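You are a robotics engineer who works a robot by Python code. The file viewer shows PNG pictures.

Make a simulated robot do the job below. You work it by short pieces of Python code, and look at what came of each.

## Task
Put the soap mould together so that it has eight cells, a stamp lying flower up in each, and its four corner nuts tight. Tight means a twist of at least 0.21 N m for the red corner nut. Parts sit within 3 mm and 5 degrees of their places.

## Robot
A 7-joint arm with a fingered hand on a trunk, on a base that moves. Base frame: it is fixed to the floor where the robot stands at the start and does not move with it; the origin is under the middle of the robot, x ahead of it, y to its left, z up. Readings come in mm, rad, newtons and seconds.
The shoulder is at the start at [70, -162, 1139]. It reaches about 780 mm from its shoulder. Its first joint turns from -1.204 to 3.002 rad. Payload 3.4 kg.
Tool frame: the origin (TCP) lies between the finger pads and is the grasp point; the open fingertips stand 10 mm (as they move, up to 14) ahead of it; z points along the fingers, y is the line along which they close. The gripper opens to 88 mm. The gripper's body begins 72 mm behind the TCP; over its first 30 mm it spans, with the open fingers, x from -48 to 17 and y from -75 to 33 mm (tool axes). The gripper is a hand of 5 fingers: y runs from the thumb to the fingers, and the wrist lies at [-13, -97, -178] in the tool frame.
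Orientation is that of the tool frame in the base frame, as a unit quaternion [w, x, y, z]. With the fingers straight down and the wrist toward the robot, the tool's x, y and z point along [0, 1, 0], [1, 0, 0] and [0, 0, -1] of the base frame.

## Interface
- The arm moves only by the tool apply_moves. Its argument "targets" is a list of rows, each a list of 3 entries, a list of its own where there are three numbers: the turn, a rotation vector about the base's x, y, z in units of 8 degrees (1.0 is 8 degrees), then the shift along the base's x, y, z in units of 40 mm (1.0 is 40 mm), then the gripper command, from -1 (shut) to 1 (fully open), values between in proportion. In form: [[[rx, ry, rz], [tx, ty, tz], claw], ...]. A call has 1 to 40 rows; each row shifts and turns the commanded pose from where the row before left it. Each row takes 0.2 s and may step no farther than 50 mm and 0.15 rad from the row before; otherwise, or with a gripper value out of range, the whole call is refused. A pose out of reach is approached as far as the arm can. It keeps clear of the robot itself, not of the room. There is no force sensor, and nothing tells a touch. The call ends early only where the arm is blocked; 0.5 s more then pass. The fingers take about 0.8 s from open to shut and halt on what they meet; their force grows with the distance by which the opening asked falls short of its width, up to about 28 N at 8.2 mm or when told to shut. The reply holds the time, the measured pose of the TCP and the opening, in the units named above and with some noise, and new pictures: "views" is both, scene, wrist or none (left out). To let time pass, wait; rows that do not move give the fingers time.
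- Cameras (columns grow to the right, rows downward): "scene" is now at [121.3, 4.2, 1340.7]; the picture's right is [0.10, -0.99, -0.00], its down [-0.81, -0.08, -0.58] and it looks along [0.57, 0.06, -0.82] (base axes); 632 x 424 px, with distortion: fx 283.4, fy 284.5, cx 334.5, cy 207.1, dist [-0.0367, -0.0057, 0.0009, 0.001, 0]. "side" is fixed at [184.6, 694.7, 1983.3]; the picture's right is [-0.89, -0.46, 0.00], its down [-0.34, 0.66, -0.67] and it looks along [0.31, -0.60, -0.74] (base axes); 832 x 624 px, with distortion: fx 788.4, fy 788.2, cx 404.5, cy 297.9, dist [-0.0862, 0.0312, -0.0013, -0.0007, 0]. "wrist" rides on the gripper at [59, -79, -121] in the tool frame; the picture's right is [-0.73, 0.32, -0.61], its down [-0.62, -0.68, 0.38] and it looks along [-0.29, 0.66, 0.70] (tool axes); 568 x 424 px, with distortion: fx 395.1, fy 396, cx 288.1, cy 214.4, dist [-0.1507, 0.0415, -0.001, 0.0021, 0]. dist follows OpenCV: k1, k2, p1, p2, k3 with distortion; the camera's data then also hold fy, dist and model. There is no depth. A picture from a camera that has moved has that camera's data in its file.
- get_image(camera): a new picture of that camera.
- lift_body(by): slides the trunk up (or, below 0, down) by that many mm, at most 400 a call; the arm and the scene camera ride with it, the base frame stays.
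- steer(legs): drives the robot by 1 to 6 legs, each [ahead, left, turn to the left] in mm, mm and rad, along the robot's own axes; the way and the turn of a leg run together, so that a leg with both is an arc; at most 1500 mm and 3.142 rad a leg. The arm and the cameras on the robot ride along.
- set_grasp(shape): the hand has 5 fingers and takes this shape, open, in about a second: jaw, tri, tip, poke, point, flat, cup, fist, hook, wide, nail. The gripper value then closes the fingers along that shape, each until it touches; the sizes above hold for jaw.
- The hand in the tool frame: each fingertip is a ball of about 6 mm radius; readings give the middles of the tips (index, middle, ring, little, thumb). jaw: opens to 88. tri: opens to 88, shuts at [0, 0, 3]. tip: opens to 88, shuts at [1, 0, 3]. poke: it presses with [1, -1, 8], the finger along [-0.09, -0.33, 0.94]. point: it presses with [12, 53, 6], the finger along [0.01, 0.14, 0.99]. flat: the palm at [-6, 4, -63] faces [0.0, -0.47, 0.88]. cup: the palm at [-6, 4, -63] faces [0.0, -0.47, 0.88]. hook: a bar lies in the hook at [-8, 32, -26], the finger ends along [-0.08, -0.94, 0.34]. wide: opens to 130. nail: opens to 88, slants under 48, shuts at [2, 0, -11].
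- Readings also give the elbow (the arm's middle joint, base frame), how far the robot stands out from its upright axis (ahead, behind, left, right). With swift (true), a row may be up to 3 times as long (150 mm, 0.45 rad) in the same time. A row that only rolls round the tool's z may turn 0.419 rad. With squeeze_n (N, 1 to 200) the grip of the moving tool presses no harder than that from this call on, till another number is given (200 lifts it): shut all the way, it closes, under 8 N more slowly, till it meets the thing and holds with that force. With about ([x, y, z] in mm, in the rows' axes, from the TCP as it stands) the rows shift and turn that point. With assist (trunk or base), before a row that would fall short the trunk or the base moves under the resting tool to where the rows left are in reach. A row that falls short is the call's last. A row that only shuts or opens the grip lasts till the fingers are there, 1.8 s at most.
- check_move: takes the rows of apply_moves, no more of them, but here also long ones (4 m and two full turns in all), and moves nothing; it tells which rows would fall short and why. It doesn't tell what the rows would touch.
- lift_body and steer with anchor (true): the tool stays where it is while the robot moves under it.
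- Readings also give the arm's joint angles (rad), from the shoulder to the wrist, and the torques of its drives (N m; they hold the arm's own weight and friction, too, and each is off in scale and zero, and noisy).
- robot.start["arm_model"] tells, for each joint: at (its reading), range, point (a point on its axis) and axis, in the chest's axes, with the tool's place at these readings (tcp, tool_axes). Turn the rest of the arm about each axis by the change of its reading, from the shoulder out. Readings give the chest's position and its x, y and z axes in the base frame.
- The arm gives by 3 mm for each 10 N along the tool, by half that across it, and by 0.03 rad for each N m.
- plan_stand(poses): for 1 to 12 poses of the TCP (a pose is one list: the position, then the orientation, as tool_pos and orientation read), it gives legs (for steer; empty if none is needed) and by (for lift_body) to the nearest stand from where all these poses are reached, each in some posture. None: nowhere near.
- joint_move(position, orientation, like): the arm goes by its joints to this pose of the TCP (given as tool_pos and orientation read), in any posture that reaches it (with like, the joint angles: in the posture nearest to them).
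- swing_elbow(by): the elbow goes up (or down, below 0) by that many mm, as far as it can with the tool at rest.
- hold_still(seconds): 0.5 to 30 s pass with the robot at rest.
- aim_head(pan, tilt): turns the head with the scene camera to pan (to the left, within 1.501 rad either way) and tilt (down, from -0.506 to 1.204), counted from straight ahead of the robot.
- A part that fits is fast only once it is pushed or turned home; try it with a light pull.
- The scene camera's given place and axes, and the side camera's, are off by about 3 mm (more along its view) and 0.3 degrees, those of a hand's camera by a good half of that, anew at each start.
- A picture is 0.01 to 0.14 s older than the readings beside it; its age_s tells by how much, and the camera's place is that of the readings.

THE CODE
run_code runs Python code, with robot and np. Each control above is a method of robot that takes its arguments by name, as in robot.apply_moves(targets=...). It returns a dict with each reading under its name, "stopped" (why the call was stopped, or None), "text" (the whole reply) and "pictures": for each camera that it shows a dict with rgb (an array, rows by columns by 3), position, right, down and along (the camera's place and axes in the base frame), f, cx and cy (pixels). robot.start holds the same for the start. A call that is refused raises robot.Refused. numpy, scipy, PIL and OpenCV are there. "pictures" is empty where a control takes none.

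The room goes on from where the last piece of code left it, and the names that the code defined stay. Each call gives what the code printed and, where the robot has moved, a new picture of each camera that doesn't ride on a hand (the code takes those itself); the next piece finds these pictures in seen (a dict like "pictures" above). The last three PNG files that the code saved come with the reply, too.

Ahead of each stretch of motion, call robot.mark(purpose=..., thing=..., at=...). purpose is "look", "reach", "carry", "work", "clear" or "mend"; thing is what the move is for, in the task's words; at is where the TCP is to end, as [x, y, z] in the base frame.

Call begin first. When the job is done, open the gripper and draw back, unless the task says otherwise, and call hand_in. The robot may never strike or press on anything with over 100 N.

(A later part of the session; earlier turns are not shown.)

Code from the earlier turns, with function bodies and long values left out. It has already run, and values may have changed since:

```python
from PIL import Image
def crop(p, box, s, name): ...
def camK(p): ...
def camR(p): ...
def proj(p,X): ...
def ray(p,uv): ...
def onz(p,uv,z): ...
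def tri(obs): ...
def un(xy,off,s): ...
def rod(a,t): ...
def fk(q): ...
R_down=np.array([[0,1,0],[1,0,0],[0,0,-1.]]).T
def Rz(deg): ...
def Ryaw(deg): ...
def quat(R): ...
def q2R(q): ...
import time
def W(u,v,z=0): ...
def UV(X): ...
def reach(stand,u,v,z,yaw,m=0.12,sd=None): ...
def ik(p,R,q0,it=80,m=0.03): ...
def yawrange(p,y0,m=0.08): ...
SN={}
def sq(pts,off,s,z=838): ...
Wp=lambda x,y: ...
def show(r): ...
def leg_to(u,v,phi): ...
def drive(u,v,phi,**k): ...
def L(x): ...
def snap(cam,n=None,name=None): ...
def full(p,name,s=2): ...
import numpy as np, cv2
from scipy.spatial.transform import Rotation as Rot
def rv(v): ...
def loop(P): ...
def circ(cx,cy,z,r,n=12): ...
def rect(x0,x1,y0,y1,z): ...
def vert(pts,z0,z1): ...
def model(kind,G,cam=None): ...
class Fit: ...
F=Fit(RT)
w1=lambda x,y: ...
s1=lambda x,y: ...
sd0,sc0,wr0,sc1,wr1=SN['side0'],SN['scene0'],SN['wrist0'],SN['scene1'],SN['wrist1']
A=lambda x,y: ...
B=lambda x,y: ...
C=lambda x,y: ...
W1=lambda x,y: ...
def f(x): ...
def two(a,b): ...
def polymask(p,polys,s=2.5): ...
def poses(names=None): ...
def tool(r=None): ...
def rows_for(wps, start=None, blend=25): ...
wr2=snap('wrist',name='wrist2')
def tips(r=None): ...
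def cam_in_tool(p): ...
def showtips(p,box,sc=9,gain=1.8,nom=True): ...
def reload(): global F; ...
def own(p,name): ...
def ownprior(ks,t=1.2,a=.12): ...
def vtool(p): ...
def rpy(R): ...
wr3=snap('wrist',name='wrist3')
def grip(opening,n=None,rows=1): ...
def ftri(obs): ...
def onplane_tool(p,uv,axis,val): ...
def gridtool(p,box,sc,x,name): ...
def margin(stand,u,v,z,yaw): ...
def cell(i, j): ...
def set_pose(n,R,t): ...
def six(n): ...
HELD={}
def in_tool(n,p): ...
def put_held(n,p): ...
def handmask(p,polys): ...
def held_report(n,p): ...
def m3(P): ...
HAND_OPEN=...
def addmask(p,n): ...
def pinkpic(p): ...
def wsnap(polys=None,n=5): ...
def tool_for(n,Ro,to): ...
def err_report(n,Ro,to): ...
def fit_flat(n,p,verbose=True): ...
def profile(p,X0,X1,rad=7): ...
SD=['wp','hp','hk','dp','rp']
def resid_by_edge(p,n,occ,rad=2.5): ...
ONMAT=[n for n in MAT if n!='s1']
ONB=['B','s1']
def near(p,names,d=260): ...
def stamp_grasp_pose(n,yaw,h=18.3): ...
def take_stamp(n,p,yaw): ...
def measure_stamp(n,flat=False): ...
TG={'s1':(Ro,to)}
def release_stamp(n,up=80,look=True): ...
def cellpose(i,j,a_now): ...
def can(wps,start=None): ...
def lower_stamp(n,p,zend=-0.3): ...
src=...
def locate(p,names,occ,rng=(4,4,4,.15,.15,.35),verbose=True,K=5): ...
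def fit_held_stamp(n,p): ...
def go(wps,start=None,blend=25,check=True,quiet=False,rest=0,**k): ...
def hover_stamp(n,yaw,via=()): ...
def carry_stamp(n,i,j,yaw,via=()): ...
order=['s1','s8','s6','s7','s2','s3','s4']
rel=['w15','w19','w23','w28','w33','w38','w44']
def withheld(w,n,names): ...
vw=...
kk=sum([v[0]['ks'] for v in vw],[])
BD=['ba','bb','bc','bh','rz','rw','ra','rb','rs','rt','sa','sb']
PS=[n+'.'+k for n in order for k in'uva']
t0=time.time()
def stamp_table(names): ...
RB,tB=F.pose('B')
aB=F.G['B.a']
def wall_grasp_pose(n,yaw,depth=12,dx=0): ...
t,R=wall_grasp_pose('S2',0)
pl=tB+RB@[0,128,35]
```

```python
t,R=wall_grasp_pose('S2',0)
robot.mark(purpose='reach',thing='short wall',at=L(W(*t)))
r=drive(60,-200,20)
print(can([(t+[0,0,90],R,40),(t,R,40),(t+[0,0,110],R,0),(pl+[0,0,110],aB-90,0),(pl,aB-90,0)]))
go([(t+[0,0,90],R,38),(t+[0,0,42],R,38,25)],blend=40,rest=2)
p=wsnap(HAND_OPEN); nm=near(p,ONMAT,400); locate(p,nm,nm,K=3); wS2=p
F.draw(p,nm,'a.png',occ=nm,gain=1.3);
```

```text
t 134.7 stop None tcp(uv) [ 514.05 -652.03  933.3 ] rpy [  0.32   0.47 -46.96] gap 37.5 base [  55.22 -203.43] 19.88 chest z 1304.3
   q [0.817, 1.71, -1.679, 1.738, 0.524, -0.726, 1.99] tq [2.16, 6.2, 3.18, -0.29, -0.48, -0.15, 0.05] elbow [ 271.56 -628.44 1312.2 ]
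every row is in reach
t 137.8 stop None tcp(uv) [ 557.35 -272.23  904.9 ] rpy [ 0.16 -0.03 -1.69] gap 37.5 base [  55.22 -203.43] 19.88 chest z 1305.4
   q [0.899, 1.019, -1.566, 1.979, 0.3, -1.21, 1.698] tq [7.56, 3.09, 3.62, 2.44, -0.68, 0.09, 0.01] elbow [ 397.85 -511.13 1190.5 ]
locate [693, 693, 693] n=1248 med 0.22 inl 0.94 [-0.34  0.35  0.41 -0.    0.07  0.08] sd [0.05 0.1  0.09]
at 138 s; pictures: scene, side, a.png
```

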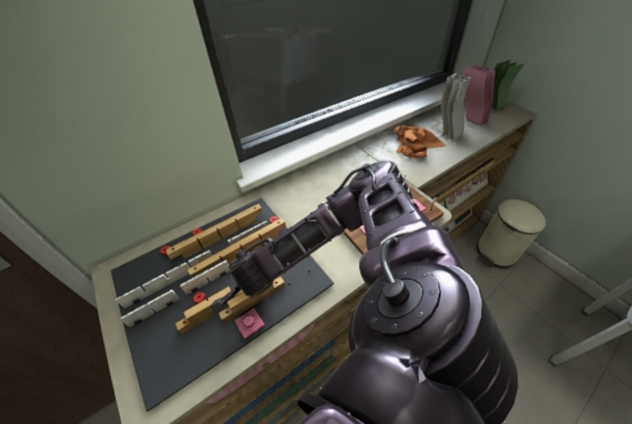

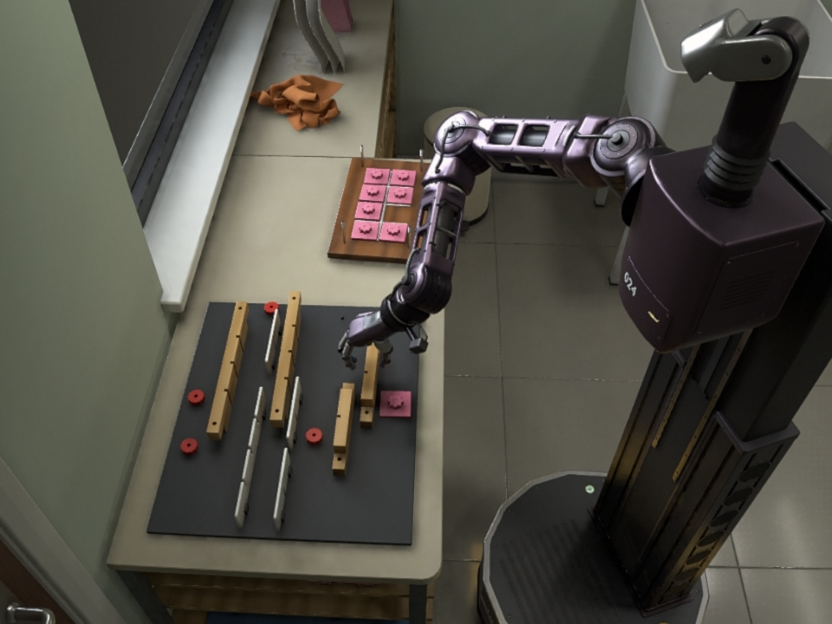

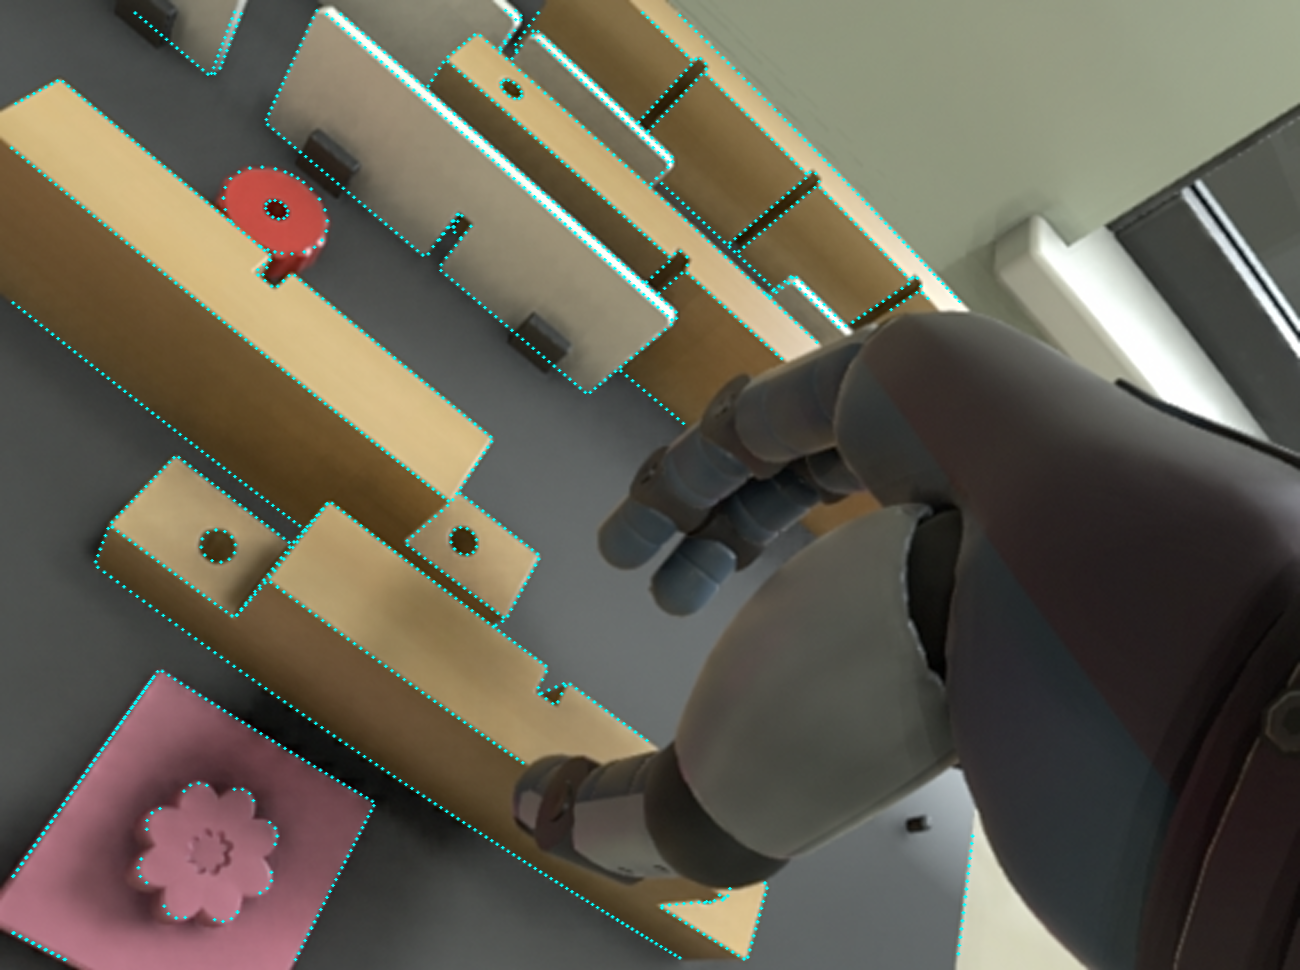

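```python
HARD=['L1','L2','S1','S2','D','C1','C2','C3','n1','n2','n3','n4','mat']
F.add('o5','P',0,0,0); set_pose('o5',*F.pose('s5'))
vw=[(SN[w],HARD,HARD+['o5']) for w in('w16','w20','w24','w29','w34','w39')]+[(wS2,HARD,HARD+['o5']),(wr1,HARD,HARD),(wr2,['D','mat'],HARD),(wr3,['D'],HARD)]
for q,nm_ in((wr1,'w1'),(wr2,'w2'),(wr3,'w3')): q['ks']=own(q,nm_)
kk=sum([v[0]['ks'] for v in vw],[]); WD='t H hl sa sb eL eS bL bS gw gd p rh lD lC td Hd hs sw rn hn rnh ma mb'.split()
PH=[n+'.'+k for n in HARD for k in('uv' if F.kind[n]=='N' else 'uva')]
t0=time.time()
F.solve(vw,kk+WD+PH,rads=(2,1.3),prior={**ownprior(kk,1.2,.08),**{k:(F.G[k],1) for k in WD},'p':(60,.03),'sa':(68,.1),'sb':(128,.1)},step=4)
print(time.time()-t0,{k:round(F.G[k],2) for k in WD}); print(np.array([F.G[k] for k in kk]).reshape(-1,6)); poses(HARD); F.kind.pop('o5')
resid_by_edge(wS2,'S2',HARD+['s5'])
Image.fromarray(F.draw(wS2,['S2'],None,box=(30,185,170,300),sc=8,occ=HARD)).save('a.png')
Image.fromarray(F.draw(wS2,[],None,box=(100,0,320,190),sc=5.5,occ=HARD,gain=1.3)).save('b.png')
```

```text
wrist 597 med|r| 0.10 inl 0.92
   wrist 742 med|r| 0.16 inl 0.93
   wrist 976 med|r| 0.12 inl 0.95
   wrist 133 med|r| 0.08 inl 0.97
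   wrist 264 med|r| 0.11 inl 0.97
   wrist 268 med|r| 0.12 inl 0.96
   wrist 1102 med|r| 0.12 inl 0.97
   wrist 1306 med|r| 0.11 inl 0.94
   wrist 263 med|r| 0.08 inl 0.90
   wrist 224 med|r| 0.10 inl 0.98
11.721551179885864 {'t': 19.85, 'H': 47.39, 'hl': 23.46, 'sa': 67.97, 'sb': 128.05, 'eL': 17.67, 'eS': 17.9, 'bL': 116.56, 'bS': 56.64, 'gw': 5.27, 'gd': 5.97, 'p': 59.99, 'rh': 3.65, 'lD': 122.44, 'lC': 62.35, 'td': 4.01, 'Hd': 44.44, 'hs': 22.97, 'sw': 5.32, 'rn': 13.41, 'hn': 14.77, 'rnh': 3.11, 'ma': 208.56, 'mb': 243.52}
[[ 1.4   0.71 -0.58  0.02  0.1  -0.01]
 [-0.12  0.27  1.27 -0.05 -0.13  0.08]
 [-0.87 -0.65 -0.19 -0.03 -0.05 -0.01]
 [ 0.23 -0.59  0.93 -0.01 -0.02  0.02]
 [-1.16 -0.32 -1.3   0.   -0.06 -0.1 ]
 [-0.   -1.09 -0.43  0.01 -0.05 -0.02]
 [ 0.2   1.26  0.33 -0.06  0.07  0.02]
 [-0.58  0.3   0.4  -0.05 -0.   -0.03]
 [ 1.85 -0.07 -1.18 -0.02  0.08 -0.01]
 [-0.95  0.17  1.2  -0.02  0.03  0.05]]
L1 [ 808.13 -286.49    0.     90.35    0.      0.  ]
L2 [ 708.44 -315.8     0.     91.      0.      0.  ]
S1 [ 594.41 -181.09    0.    -91.08    0.      0.  ]
S2 [ 555.36 -274.31    0.    -91.65    0.      0.  ]
D [ 742.21 -117.16    0.     89.69    0.      0.  ]
C1 [682.59 -56.66   0.    89.64   0.     0.  ]
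C2 [ 681.76 -201.31    0.     89.68    0.      0.  ]
C3 [ 740.95 -356.45    0.     89.77    0.      0.  ]
n1 [ 852.59 -134.85    0.      0.      0.      0.  ]
n2 [ 861.41 -235.09    0.      0.      0.      0.  ]
n3 [ 644.02 -163.83    0.      0.      0.      0.  ]
n4 [ 759.42 -449.32    0.      0.      0.      0.  ]
mat [ 680.91 -226.31    0.     -0.27    0.      0.  ]
    [56.6 -9.9 47.4] [-56.6  -9.9  47.4] 44 r -0.15 sd 0.08 n [ 0.58 -0.81] w 0.61
    [-56.6  -9.9  47.4] [-56.6   9.9  47.4] 14 r 0.12 sd 0.08 n [0.79 0.62] w 0.36
    [-56.6   9.9  47.4] [-2.6  9.9 47.4] 39 r -0.05 sd 0.06 n [-0.61  0.8 ] w 0.68
    [ 2.6  9.9 47.4] [56.6  9.9 47.4] 14 r 0.04 sd 0.04 n [-0.59  0.81] w 1.00
    [-85.9  -9.9   0. ] [85.9 -9.9  0. ] 103 r -0.21 sd 0.12 n [-0.55  0.83] w 0.18
    [-56.6  -9.9  23.5] [-85.9  -9.9  23.5] 22 r 0.07 sd 0.24 n [ 0.6 -0.8] w 0.99
    [-85.9  -9.9  23.5] [-85.9   9.9  23.5] 13 r 0.02 sd 0.03 n [0.72 0.69] w 1.00
    [-85.9   9.9  23.5] [-56.6   9.9  23.5] 21 r -0.14 sd 0.07 n [-0.61  0.79] w 1.00
    [-56.6   9.9  23.5] [-56.6  -9.9  23.5] 7 r -0.19 sd 0.53 n [-0.79 -0.61] w 0.44
    [-85.9  -9.9   0. ] [-85.9  -9.9  23.5] 6 r 0.03 sd 0.13 n [0.93 0.36] w 0.93
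    [56.6 -9.9 23.5] [85.9 -9.9 23.5] 15 r 0.03 sd 0.08 n [-0.53  0.85] w 1.00
    [85.9 -9.9 23.5] [85.9  9.9 23.5] 11 r 0.11 sd 0.08 n [0.96 0.27] w 1.00
    [56.6 -9.9 23.5] [56.6 -9.9 47.4] 9 r 0.31 sd 0.29 n [0.09 1.  ] w 0.92
at 138 s; pictures: a.png, b.png
```

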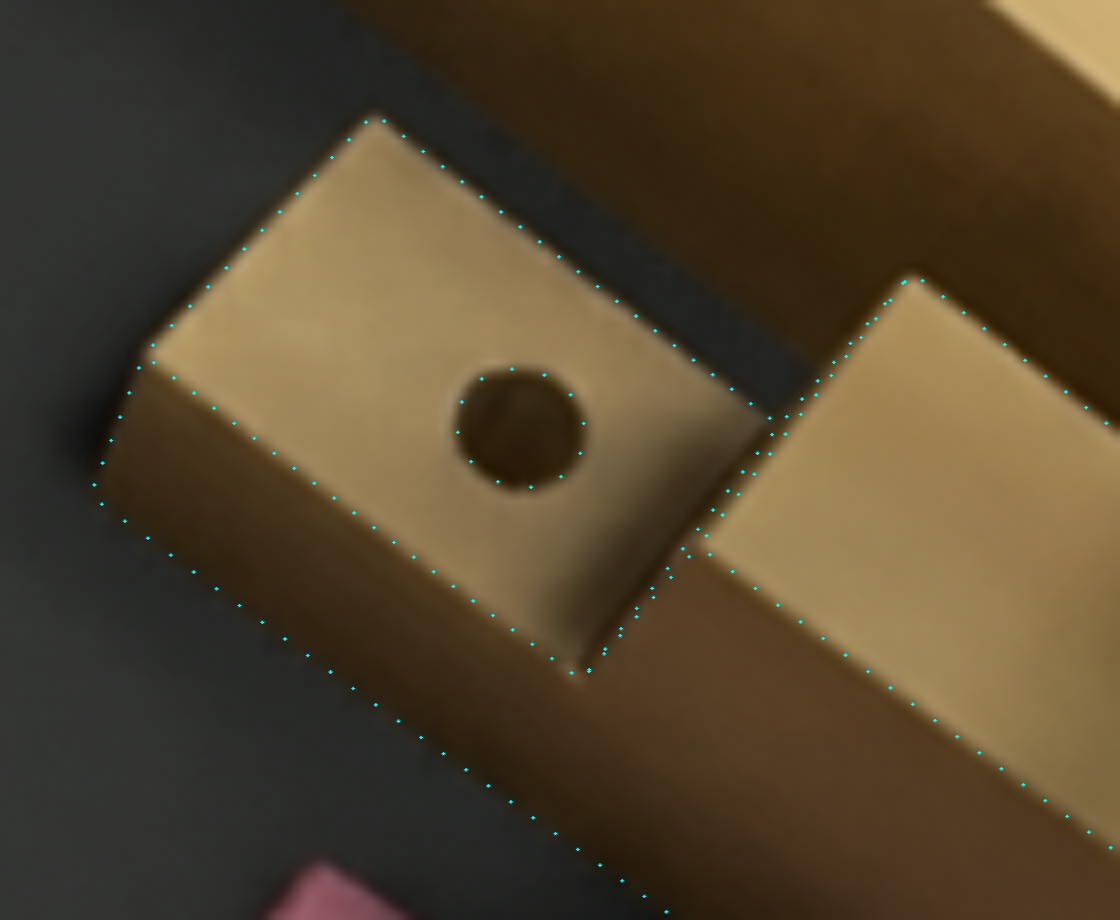

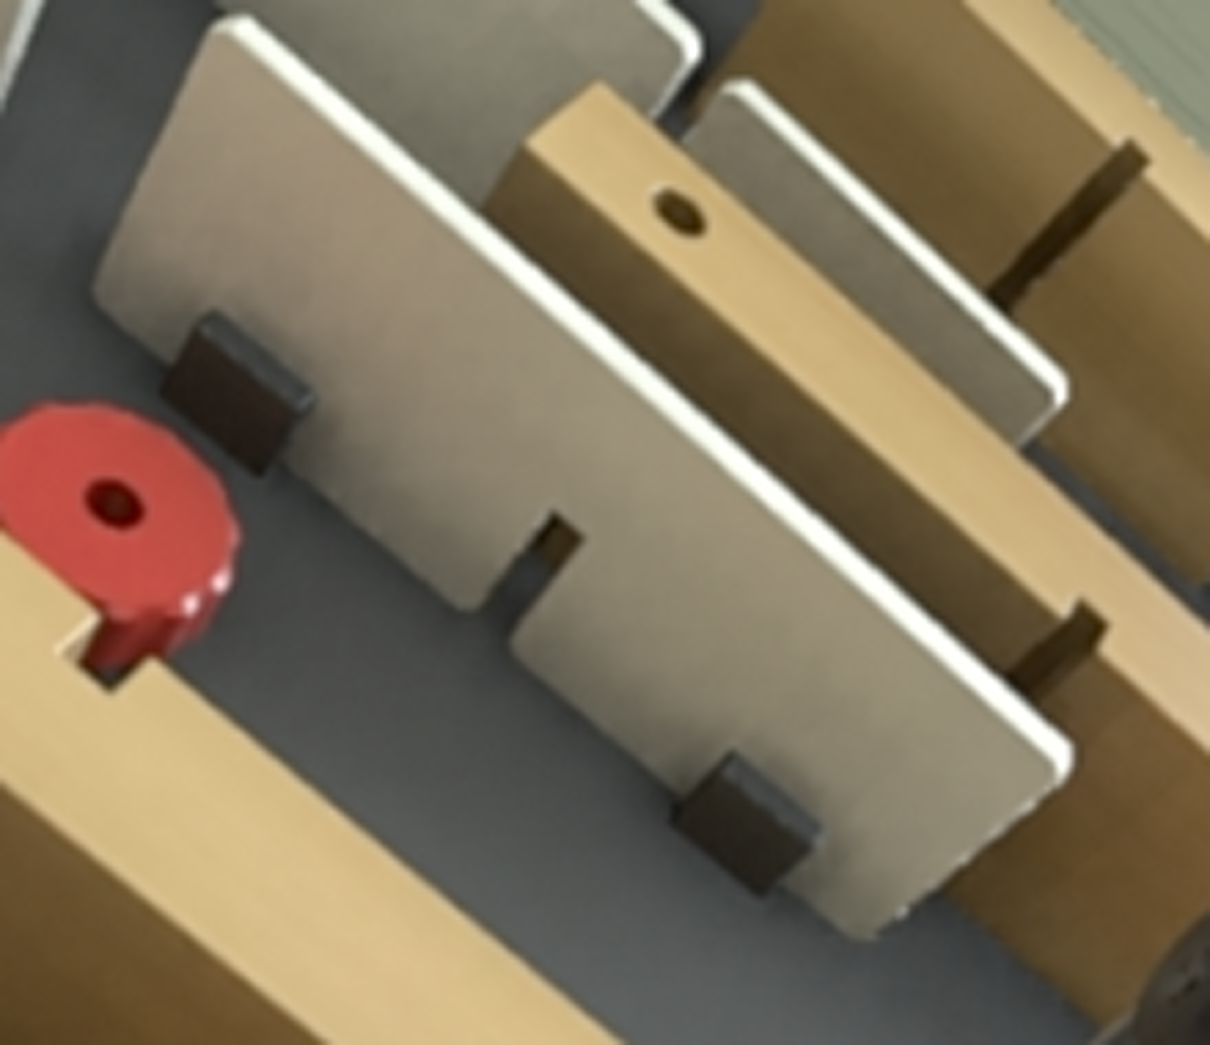

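```python
t,R=wall_grasp_pose('S2',0,depth=11.5)
go([(t+[0,0,18],R,34,20),(t,R,34,12)],start=vtool(wS2),quiet=True)
r=grip(0,15)
HAND_W=[[(555,610),(590,515),(680,420),(865,322),(950,305),(1300,440),(1300,970),(1060,970),(960,790),(770,865),(690,860),(650,835),(555,800),(528,745),(555,695),(675,700),(680,690),(630,660),(620,630),(585,640)]]
p=wsnap(HAND_W); nm=near(p,[n for n in ONMAT if n!='S2'],400); locate(p,nm,nm+['S2'],K=3)
def fit_held(n,p,rng=(3,3,3,2,3,3),sd=(3,3,3,2,3,3),occ=None,K=6):
    k6=six(n); pr={k:(F.G[k],s) for k,s in zip(k6,sd)}
    out=F.multi(p,[n],occ or [n],k6,rng,pr,K=K,step=3)
    r=F.st[0][2]; print('held',[round(o[0]) for o in out],'med %.2f inl %.2f'%(np.median(np.abs(r)),(np.abs(r)<.6).mean()),'sd',np.array([F.sd[k] for k in k6]))
    HELD[n]=in_tool(n,p); Rh=R_down@HELD[n][0]; a=90*np.round(np.degrees(np.arctan2(Rh[1,0],Rh[0,0]))/90)
    print('  ',n,'in hand',HELD[n][1],'rot(y,x,-z of tool)',np.degrees(Rot.from_matrix(Rh@Rz(-a)).as_rotvec()))
poses(['S2']); fit_held('S2',p); poses(['S2'])
F.draw(p,nm+['S2'],'a.png',occ=nm+['S2'],gain=1.3);
```

```text
t 140.5 stop None tcp(uv) [ 555.02 -277.22  864.1 ] rpy [-0.22  0.13 -1.69] gap 17.2 base [  55.22 -203.43] 19.88 chest z 1303.4
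   q [0.853, 0.972, -1.614, 1.871, 0.23, -1.136, 1.752] tq [7.65, 2.9, 3.31, 2.24, -0.61, -0.05, 0.03] elbow [ 395.51 -507.39 1173.2 ]
   tips [[7.3, 13.1, 3.2], [-7.2, 12.5, 2.4]] [0.2, -18.3, 1.8]
locate [448, 447, 445] n=834 med 0.21 inl 0.90 [ 0.76 -0.32  0.6  -0.03  0.07  0.05] sd [0.06 0.1  0.1 ]
S2 [ 555.36 -274.31    0.    -91.65    0.      0.  ]
held [234, 234, 234, 234, 232, 146] med 0.14 inl 0.97 sd [0.05 0.03 0.08 0.03 0.08 0.05]
   S2 in hand [ 1.58 -2.58 38.12] rot(y,x,-z of tool) [ 0.11  0.   -0.48]
S2 [ 552.98 -274.49    0.21  -92.13   -0.18    0.  ]
at 141 s; pictures: scene, side, a.png
```

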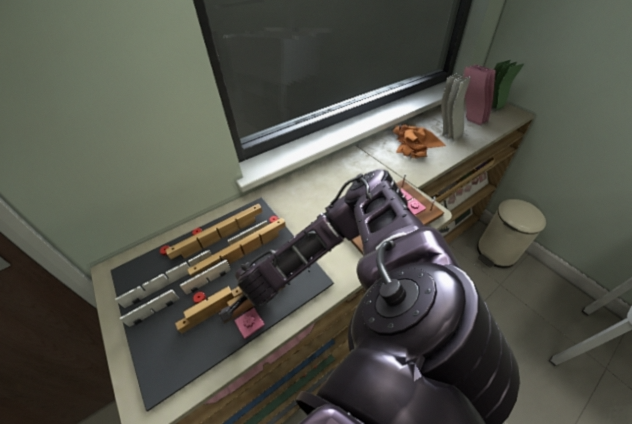

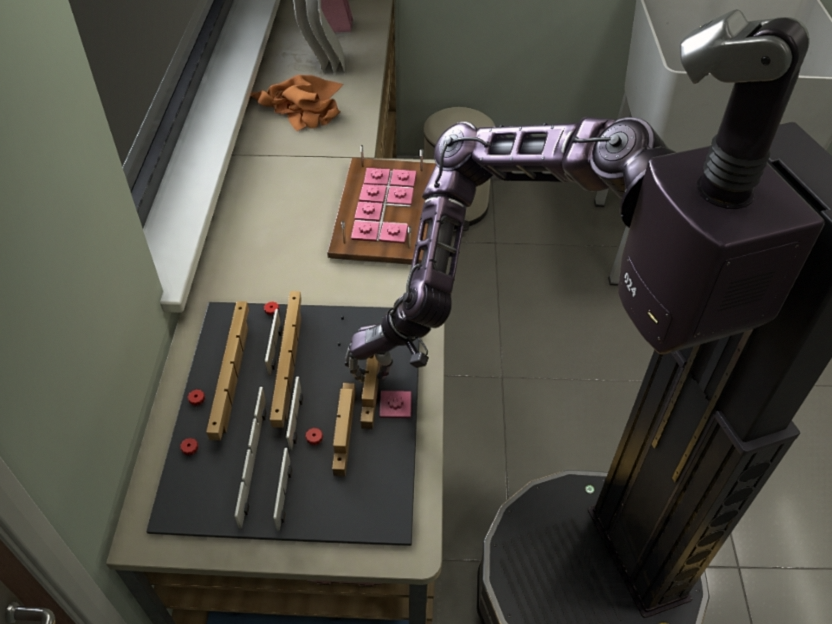

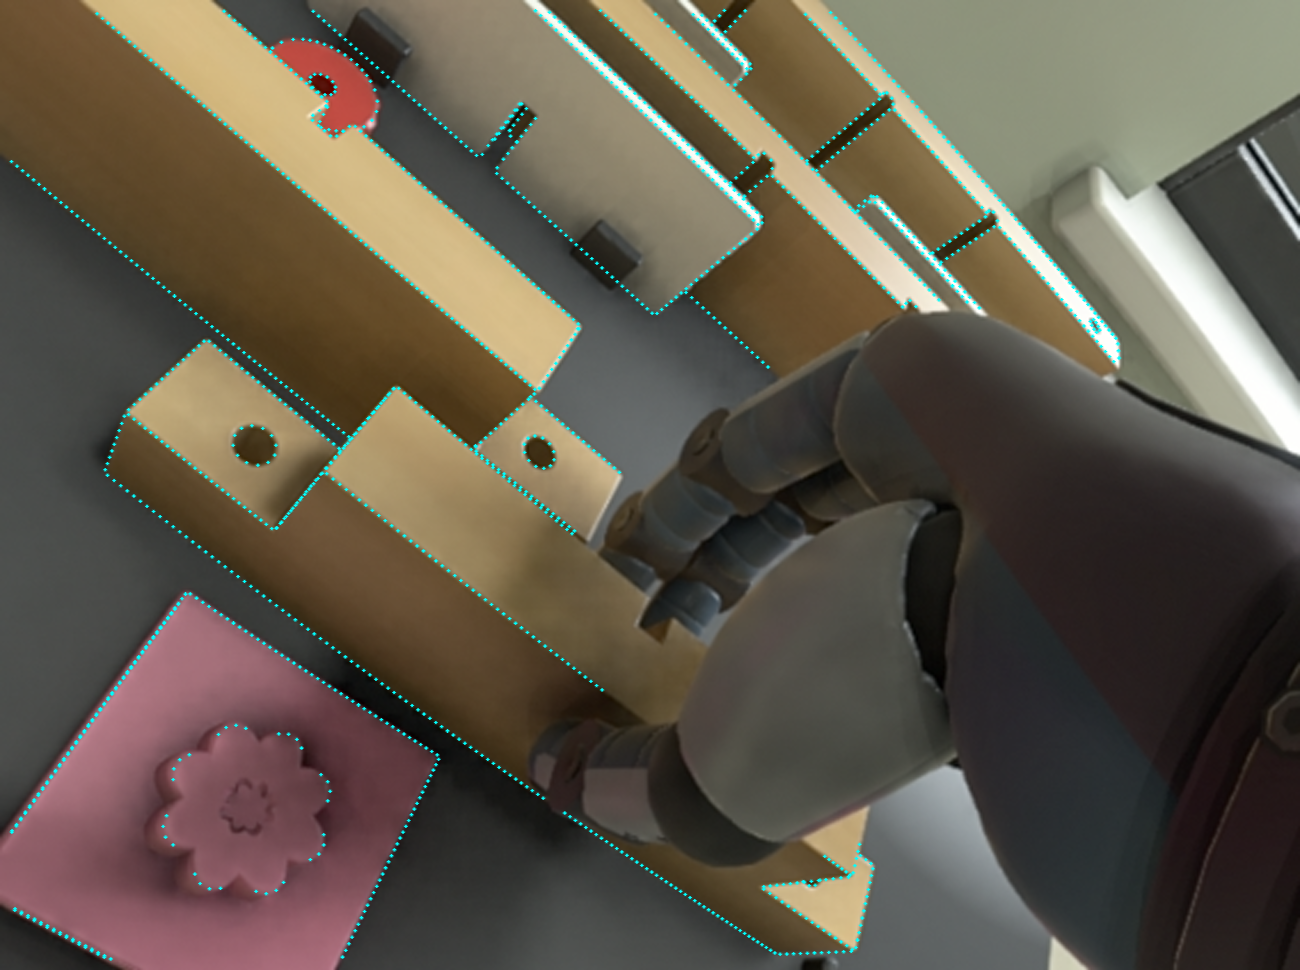

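```python
src=src.replace("G['hst']-11,G['hst']-2);","G['hst']-11,G['hst']-2)+circ(c[0],c[1],G['hst'],G['rtop']);")
reload(); F.G['rtop']=2.3
vw=[(SN['w38'],['B'],['B']+order[:6]),(SN['w33'],['B'],['B']+order[:5]),(SN['w35'],['B'],['B']+order[:5]),(SN['w30'],['B'],['B']+order[:4])]
def studtop(p,sx,sy,guess):
    return None
for h0 in(58,60,62):
    F.G.update(hst=h0,rtop=2.3); F.solve(vw,['hst','rtop'],rads=(3,1.5),verbose=False,step=2); print(F.G['hst'],F.G['rtop'],sum(F.score(v[0],v[1],v[2],2) for v in vw))
F.draw(SN['w35'],['B'],'b.png',box=(90,260,210,360),occ=['B']);
```

```text
58.2222006031963 2.333872811024741 1386.4381927861768
59.71976337286831 2.032862625305294 1428.1827847534782
61.90039303951851 2.434882001073642 1403.1530830199313
at 141 s; pictures: b.png
```

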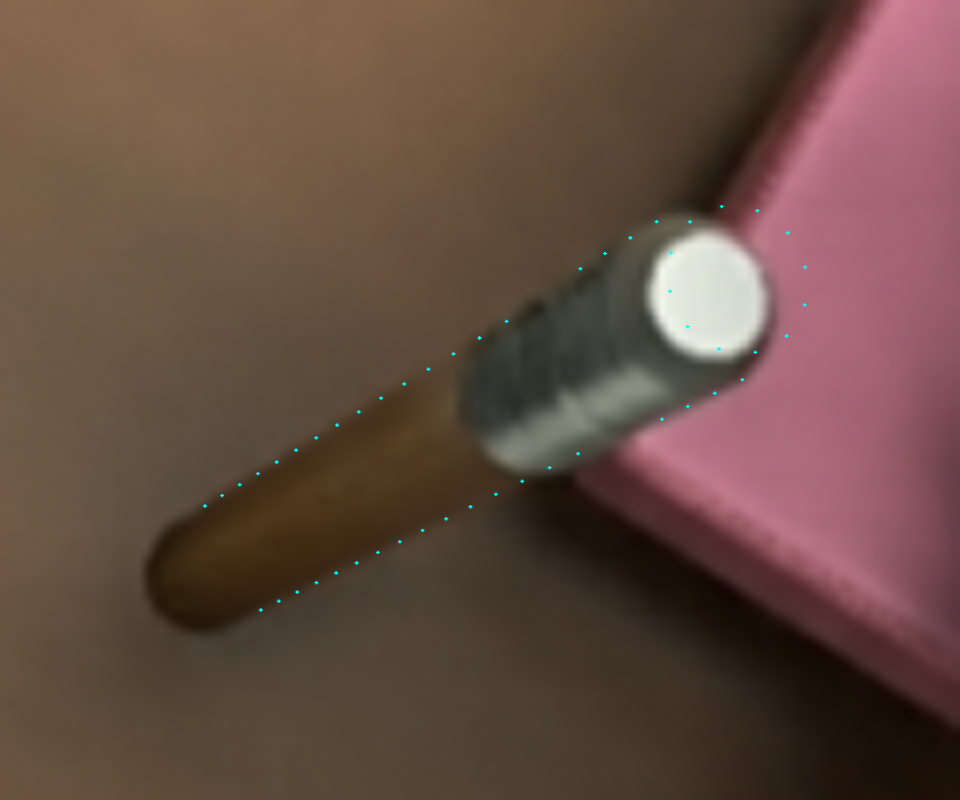

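```python
F.G.update(hst=59.8,rtop=2.05)
def board_pose(x,y,a):
    R,t=F.pose('B'); return Rz(F.G['B.a']+a), t+R@np.array([x,y,0.])
def hole_report(n):
    RB,tB=F.pose('B'); R,t=F.pose(n); Ro,to=TG[n]; k=F.kind[n]
    if k in'SL': a=68 if k=='S' else 128; pts=[[a,0,0 if k=='S' else 23.5],[-a,0,0 if k=='S' else 23.5]]
    else: a=F.G['l'+k]-2; pts=[[a,0,0],[-a,0,0]]
    out=[(t+R@q-(to+Ro@q))@RB for q in np.array(pts,float)]
    print('   ends off (board axes)',out[0],out[1],'rot',np.degrees(Rot.from_matrix(R@Ro.T).as_rotvec())@RB); return out
def measure(n,mask,ref=None,name='a.png',rng=(2.5,2.5,2.5,2,3,3),K=5,box=None):
    p=wsnap(mask); put_held(n,p); occ=ONB+[n]
    fit_held(n,p,rng=rng,K=K); locate(p,ref or ONB,occ,K=K); put_held(n,p); hole_report(n)
    F.draw(p,occ,name,occ=occ,gain=1.15,box=box); return p
n='S2'; ONMAT.remove(n); TG[n]=board_pose(0,128,180); R_,t_=F.pose(n); F.on[n]='zb'; set_pose(n,R_,t_)
t,R=tool_for(n,*TG[n]); print(t,rpy(R))
robot.mark(purpose='carry',thing='short wall',at=L(W(*t)))
t0,R0=tool()
go([(t0+[0,0,55],R0,None,25),(t0+[0,0,105],R0,None),(t+[0,0,105],R,None),(t+[0,0,69],R,None,16)],blend=30,rest=2)
p=measure(n,HAND_W)
```

```text
[ 562.86 -631.58  877.35] [ -0.11  -0.   -93.84]
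t 145.3 stop None tcp(uv) [ 562.5  -631.11  946.  ] rpy [ -0.31  -0.41 -93.78] gap 13.3 base [  55.22 -203.43] 19.88 chest z 1307.8
   q [1.435, 1.382, -2.098, 1.443, 1.037, -1.297, 2.311] tq [6.56, 1.34, 3.29, -0.74, -0.61, -0.21, 0.05] elbow [ 352.77 -581.9  1283.9 ]
held [221, 221, 221, 221, 221] med 0.09 inl 0.97 sd [0.04 0.05 0.08 0.04 0.07 0.06]
   S2 in hand [ 1.92 -2.3  38.34] rot(y,x,-z of tool) [-0.48  0.32 -0.51]
locate [331, 331, 331, 331, 331] n=846 med 0.27 inl 0.76 [ 1.07 -0.43 -1.17 -0.09  0.09 -0.  ] sd [0.28 0.14 0.27]
   ends off (board axes) [-0.05  0.15 68.86] [-0.06  0.2  67.18] rot [-0.    0.71  0.02]
at 145 s; pictures: scene, side, a.png
```

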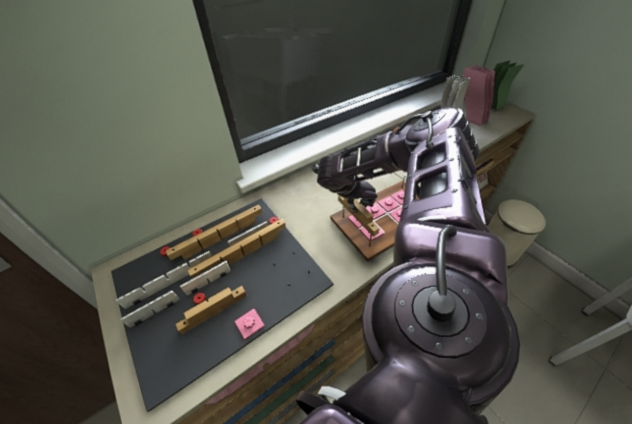

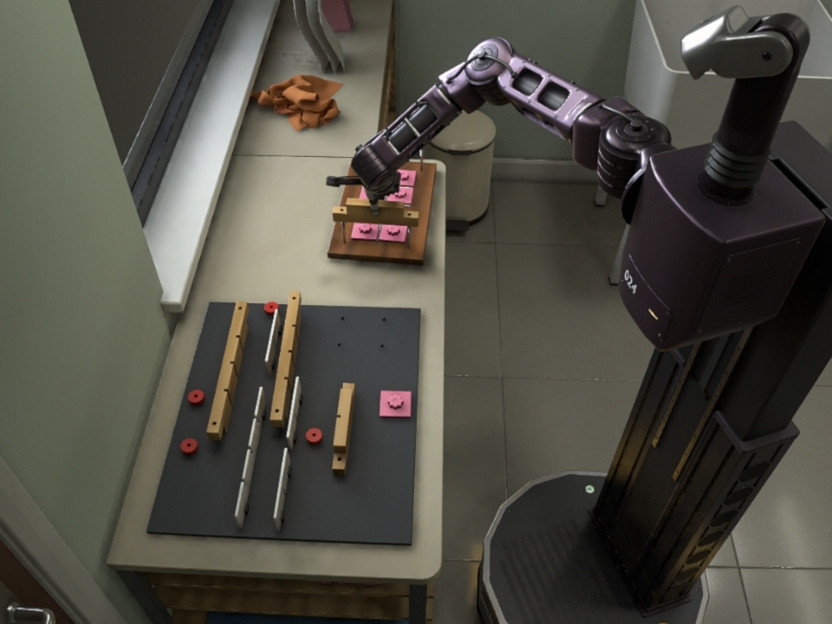

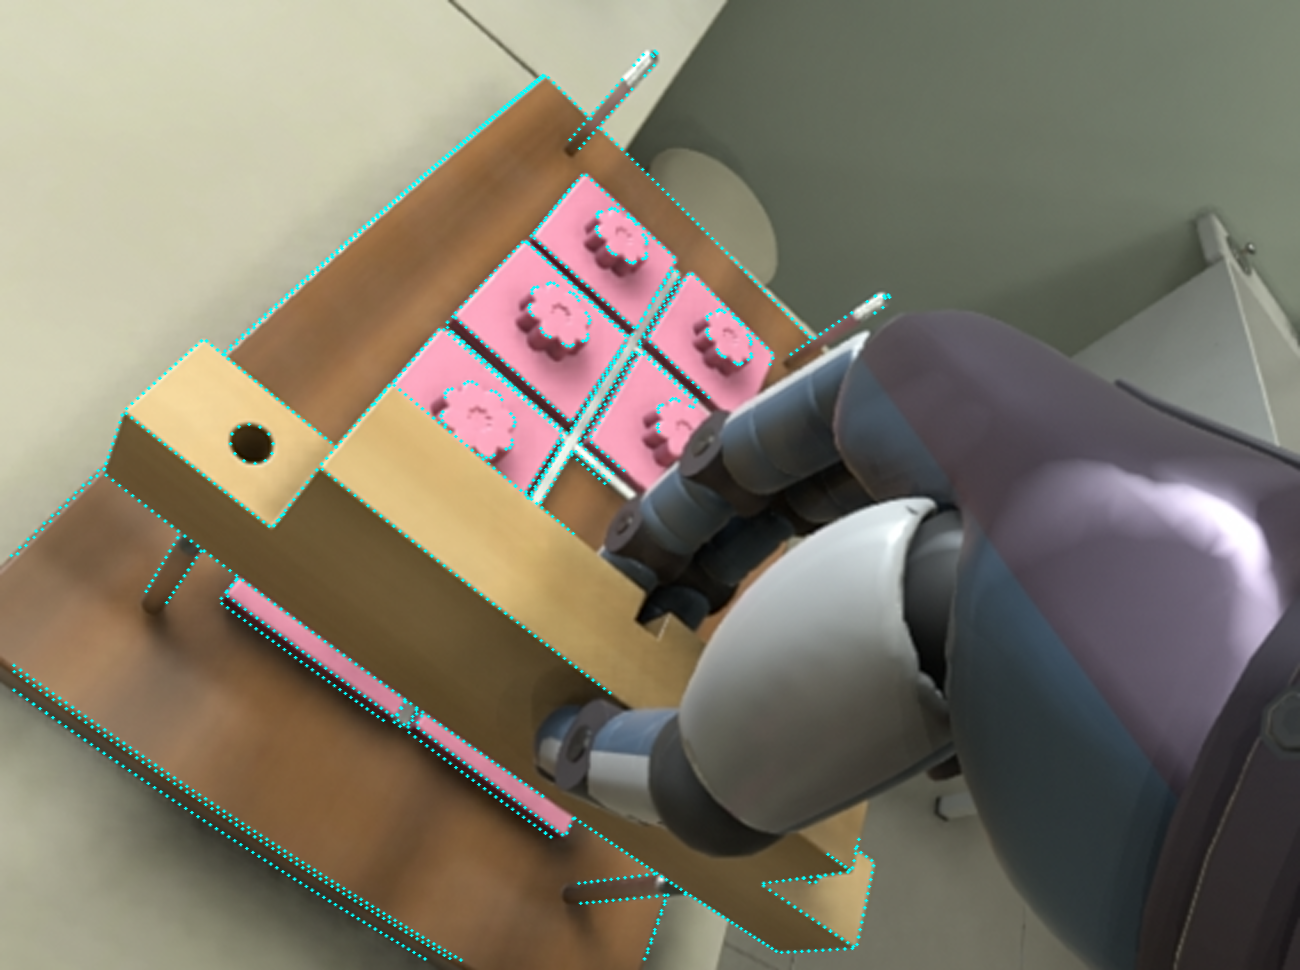

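```python
def move_part(n,p,dz,steps=4,rest=1,off=(0,0),gain=1.,level=True,**k):
    # bring the held part to its target pose, dz above it
    Ro,to=TG[n]; RB=F.pose('B')[0]; t0,R0=vtool(p); Rn,tn=F.pose(n)
    Rg=Ro if level else Rz(np.degrees(Rot.from_matrix(Ro@Rn.T).as_rotvec()[2]))@Rn
    t1,R1=tool_for(n,Rg,to+RB@[off[0],off[1],dz]); h=tn[2]-to[2]-dz
    d=t1-t0; d[:2]*=gain
    mid=t0+d*[1,1,.5]
    return go([(mid,R1,None,steps),(t0+d,R1,None,steps)],start=(t0,R0),blend=2,rest=rest,**k)
r=move_part(n,p,62.5)
p=measure(n,HAND_W)
```

```text
t 146.2 stop None tcp(uv) [ 561.66 -631.27  940.6 ] rpy [  0.58   0.01 -93.67] gap 13.3 base [  55.22 -203.43] 19.88 chest z 1307.8
   q [1.421, 1.382, -2.1, 1.447, 1.03, -1.274, 2.33] tq [5.76, 0.88, 3.16, -0.97, -0.59, -0.22, 0.06] elbow [ 353.7  -581.56 1280.7 ]
held [221, 221, 221, 221, 221] med 0.09 inl 0.96 sd [0.04 0.05 0.08 0.04 0.07 0.06]
   S2 in hand [ 1.91 -2.3  38.35] rot(y,x,-z of tool) [-0.49  0.33 -0.52]
locate [338, 338, 338, 338, 338] n=847 med 0.28 inl 0.78 [-0.89  0.85 -1.3  -0.01  0.07 -0.01] sd [0.29 0.14 0.25]
   ends off (board axes) [-0.18  0.32 63.45] [-0.18  0.34 63.52] rot [ 0.21 -0.03  0.01]
at 146 s; pictures: scene, side, a.png
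```

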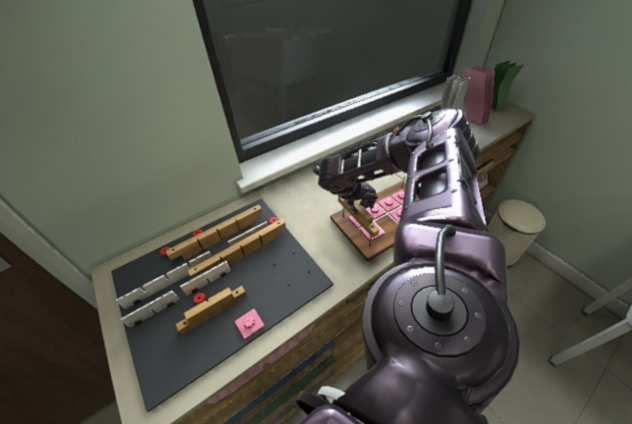

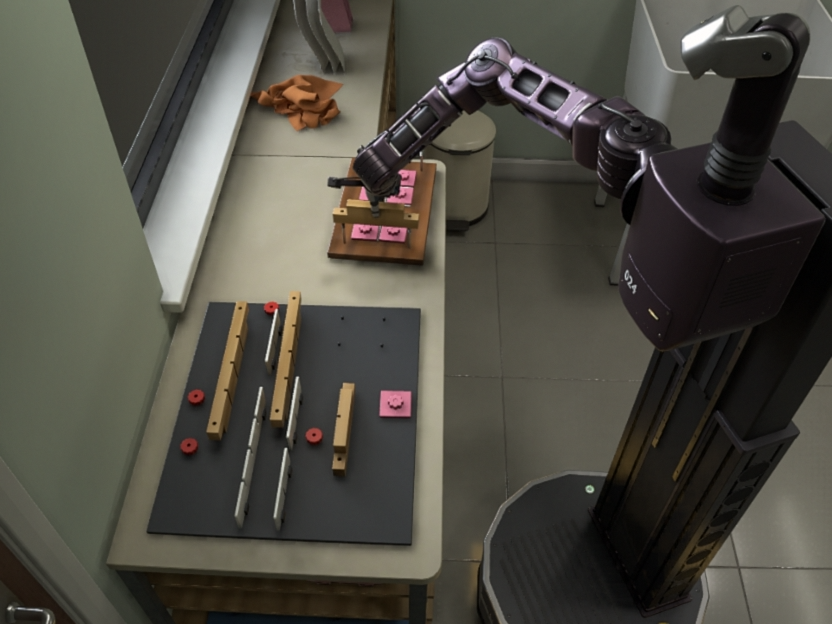

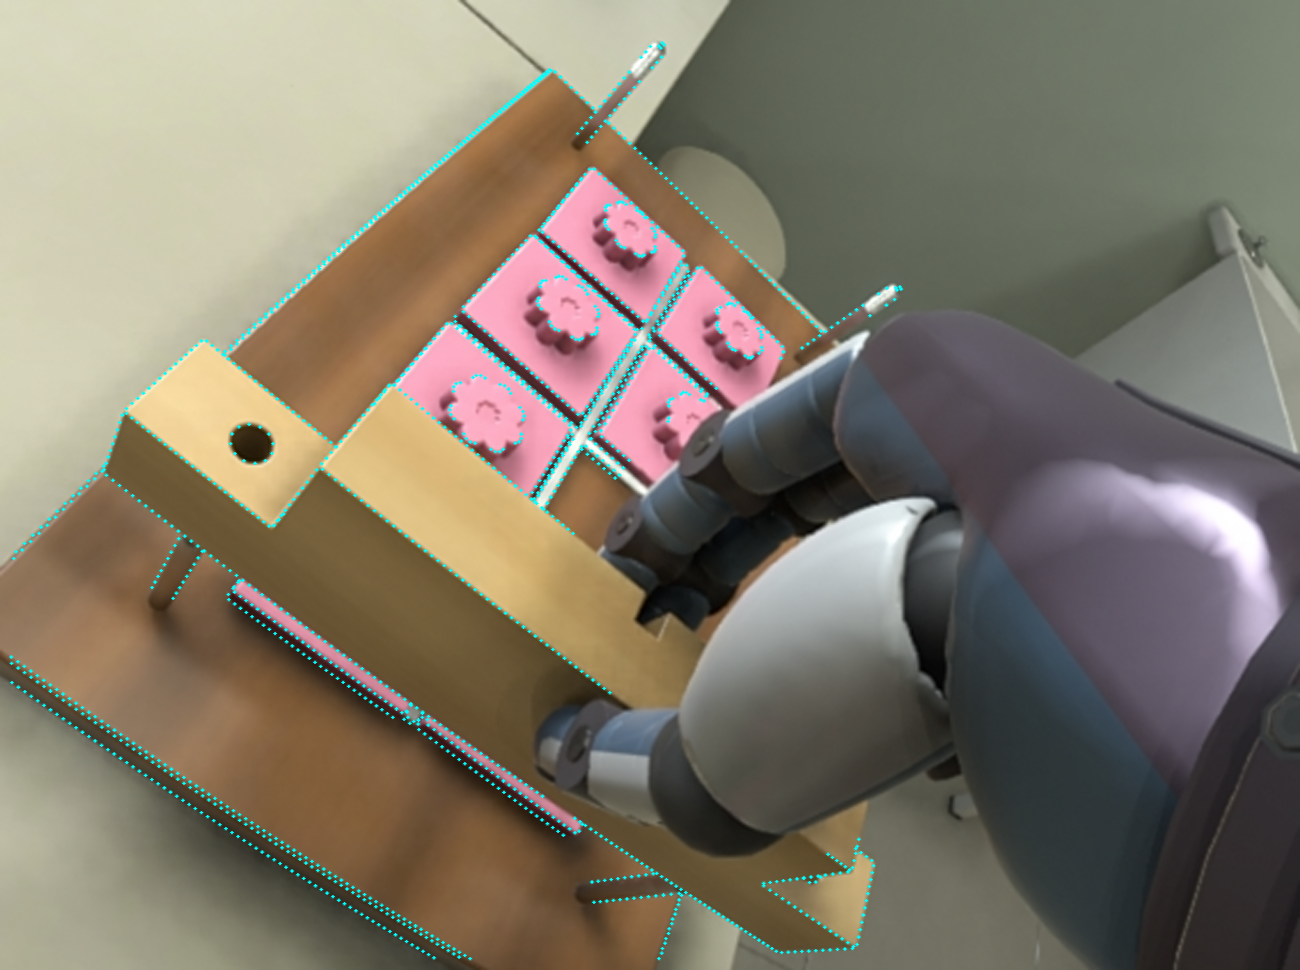

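```python
robot.mark(purpose='carry',thing='short wall',at=L(W(*tool_for(n,*TG[n])[0])))
r=move_part(n,p,52.5,steps=3,level=False)
p=measure(n,HAND_W)
```

```text
t 147.6 stop None tcp(uv) [ 560.25 -630.72  929.7 ] rpy [  0.45  -0.09 -93.67] gap 14.0 base [  55.22 -203.43] 19.88 chest z 1307.8
   q [1.388, 1.358, -2.107, 1.417, 1.037, -1.239, 2.344] tq [6.29, 1.98, 2.94, -0.98, -0.63, -0.29, 0.04] elbow [ 357.96 -580.24 1276.9 ]
held [205, 205, 205, 205, 205] med 0.15 inl 0.91 sd [0.04 0.06 0.08 0.04 0.07 0.06]
   S2 in hand [ 1.58 -2.56 38.22] rot(y,x,-z of tool) [-0.26  0.99 -1.11]
locate [327, 327, 326, 326, 326] n=866 med 0.25 inl 0.79 [ 0.61 -0.7  -0.66 -0.   -0.01 -0.02] sd [0.31 0.15 0.25]
   ends off (board axes) [-0.74 -0.05 51.78] [-0.74 -1.16 52.46] rot [ 0.94 -0.29 -0.47]
at 148 s; pictures: scene, side, a.png
```

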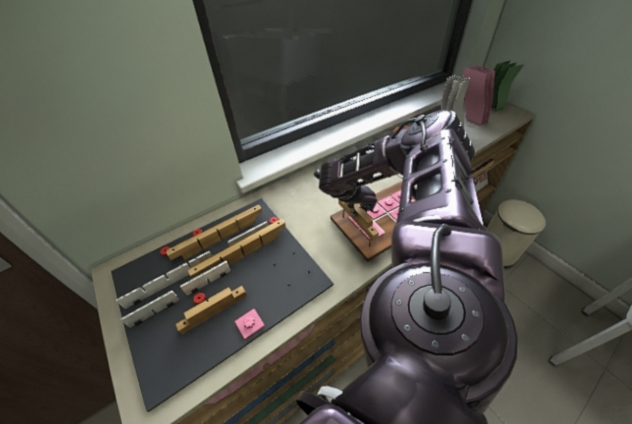

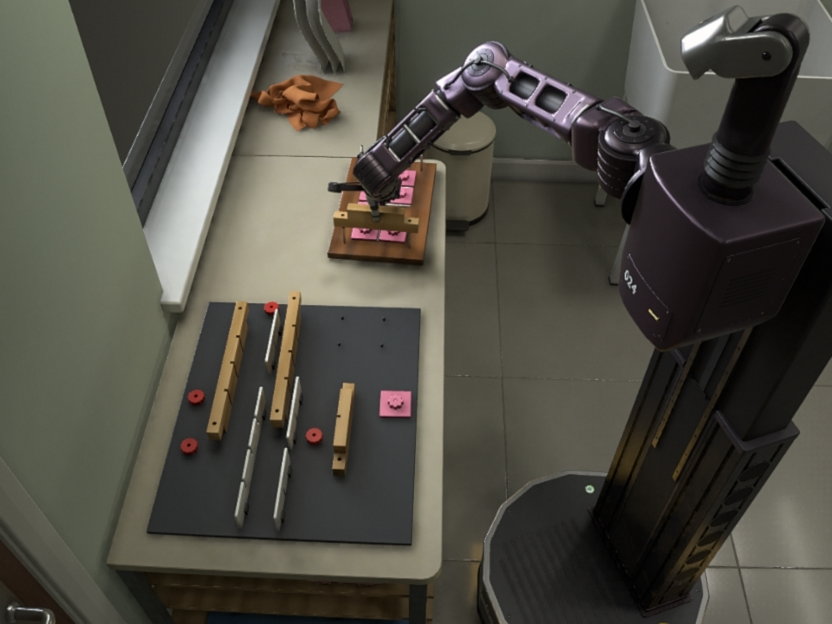

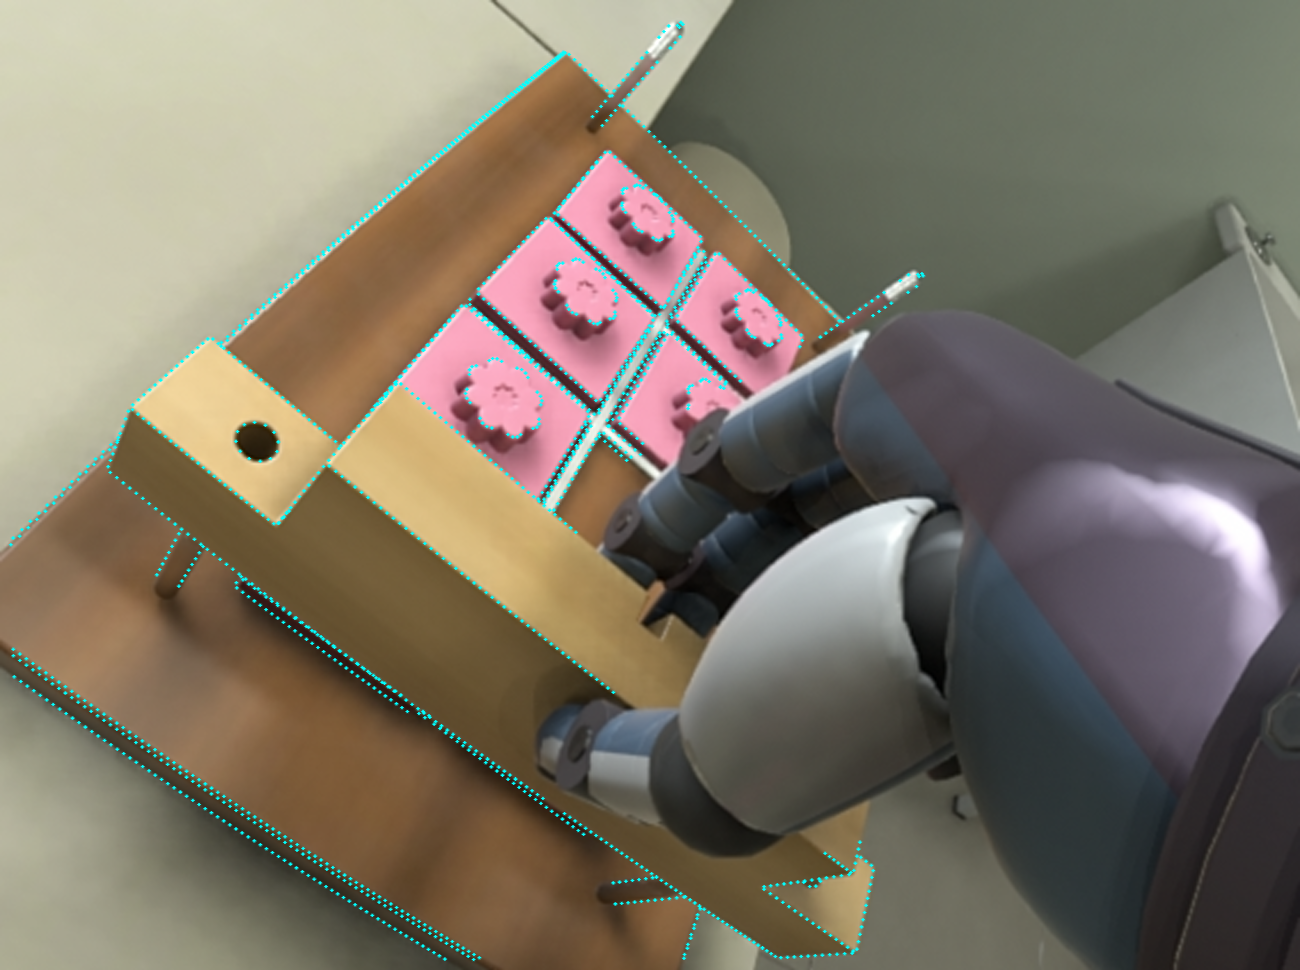

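```python
def slide_part(n,p,dz,off=(0,0),step=9,level=False,rest=1):
    Ro,to=TG[n]; RB=F.pose('B')[0]; t0,R0=vtool(p); Rn,tn=F.pose(n)
    Rg=Ro if level else Rz(np.degrees(Rot.from_matrix(Ro@Rn.T).as_rotvec()[2]))@Rn
    t1,R1=tool_for(n,Rg,to+RB@[off[0],off[1],dz]); d=t1-t0
    return go([(t0+d*[1,1,.2],R1,None,step),(t1,R1,None,step)],start=(t0,R0),blend=3,rest=rest)
r=slide_part(n,p,10,off=(0,0.2))
p=measure(n,HAND_W)
```

```text
t 149.7 stop None tcp(uv) [ 564.   -630.27  887.4 ] rpy [  0.45  -0.09 -93.09] gap 14.5 base [  55.22 -203.43] 19.88 chest z 1307.8
   q [1.253, 1.253, -2.115, 1.283, 1.068, -1.108, 2.384] tq [6.68, 2.14, 2.46, -1.23, -0.34, -0.11, 0.08] elbow [ 376.33 -560.36 1257.1 ]
held [197, 197, 197, 197, 53] med 0.14 inl 0.92 sd [0.03 0.05 0.08 0.04 0.07 0.06]
   S2 in hand [-0.91 -2.05 38.26] rot(y,x,-z of tool) [-3.6   0.13 -1.3 ]
locate [445, 445, 445, 445, 444] n=969 med 0.23 inl 0.92 [-0.09 -0.43 -0.82  0.1   0.06 -0.09] sd [0.12 0.07 0.14]
   ends off (board axes) [-0.58  0.62 13.26] [-0.8   0.23  5.59] rot [ 0.1   3.23 -0.16]
at 150 s; pictures: scene, side, a.png
```

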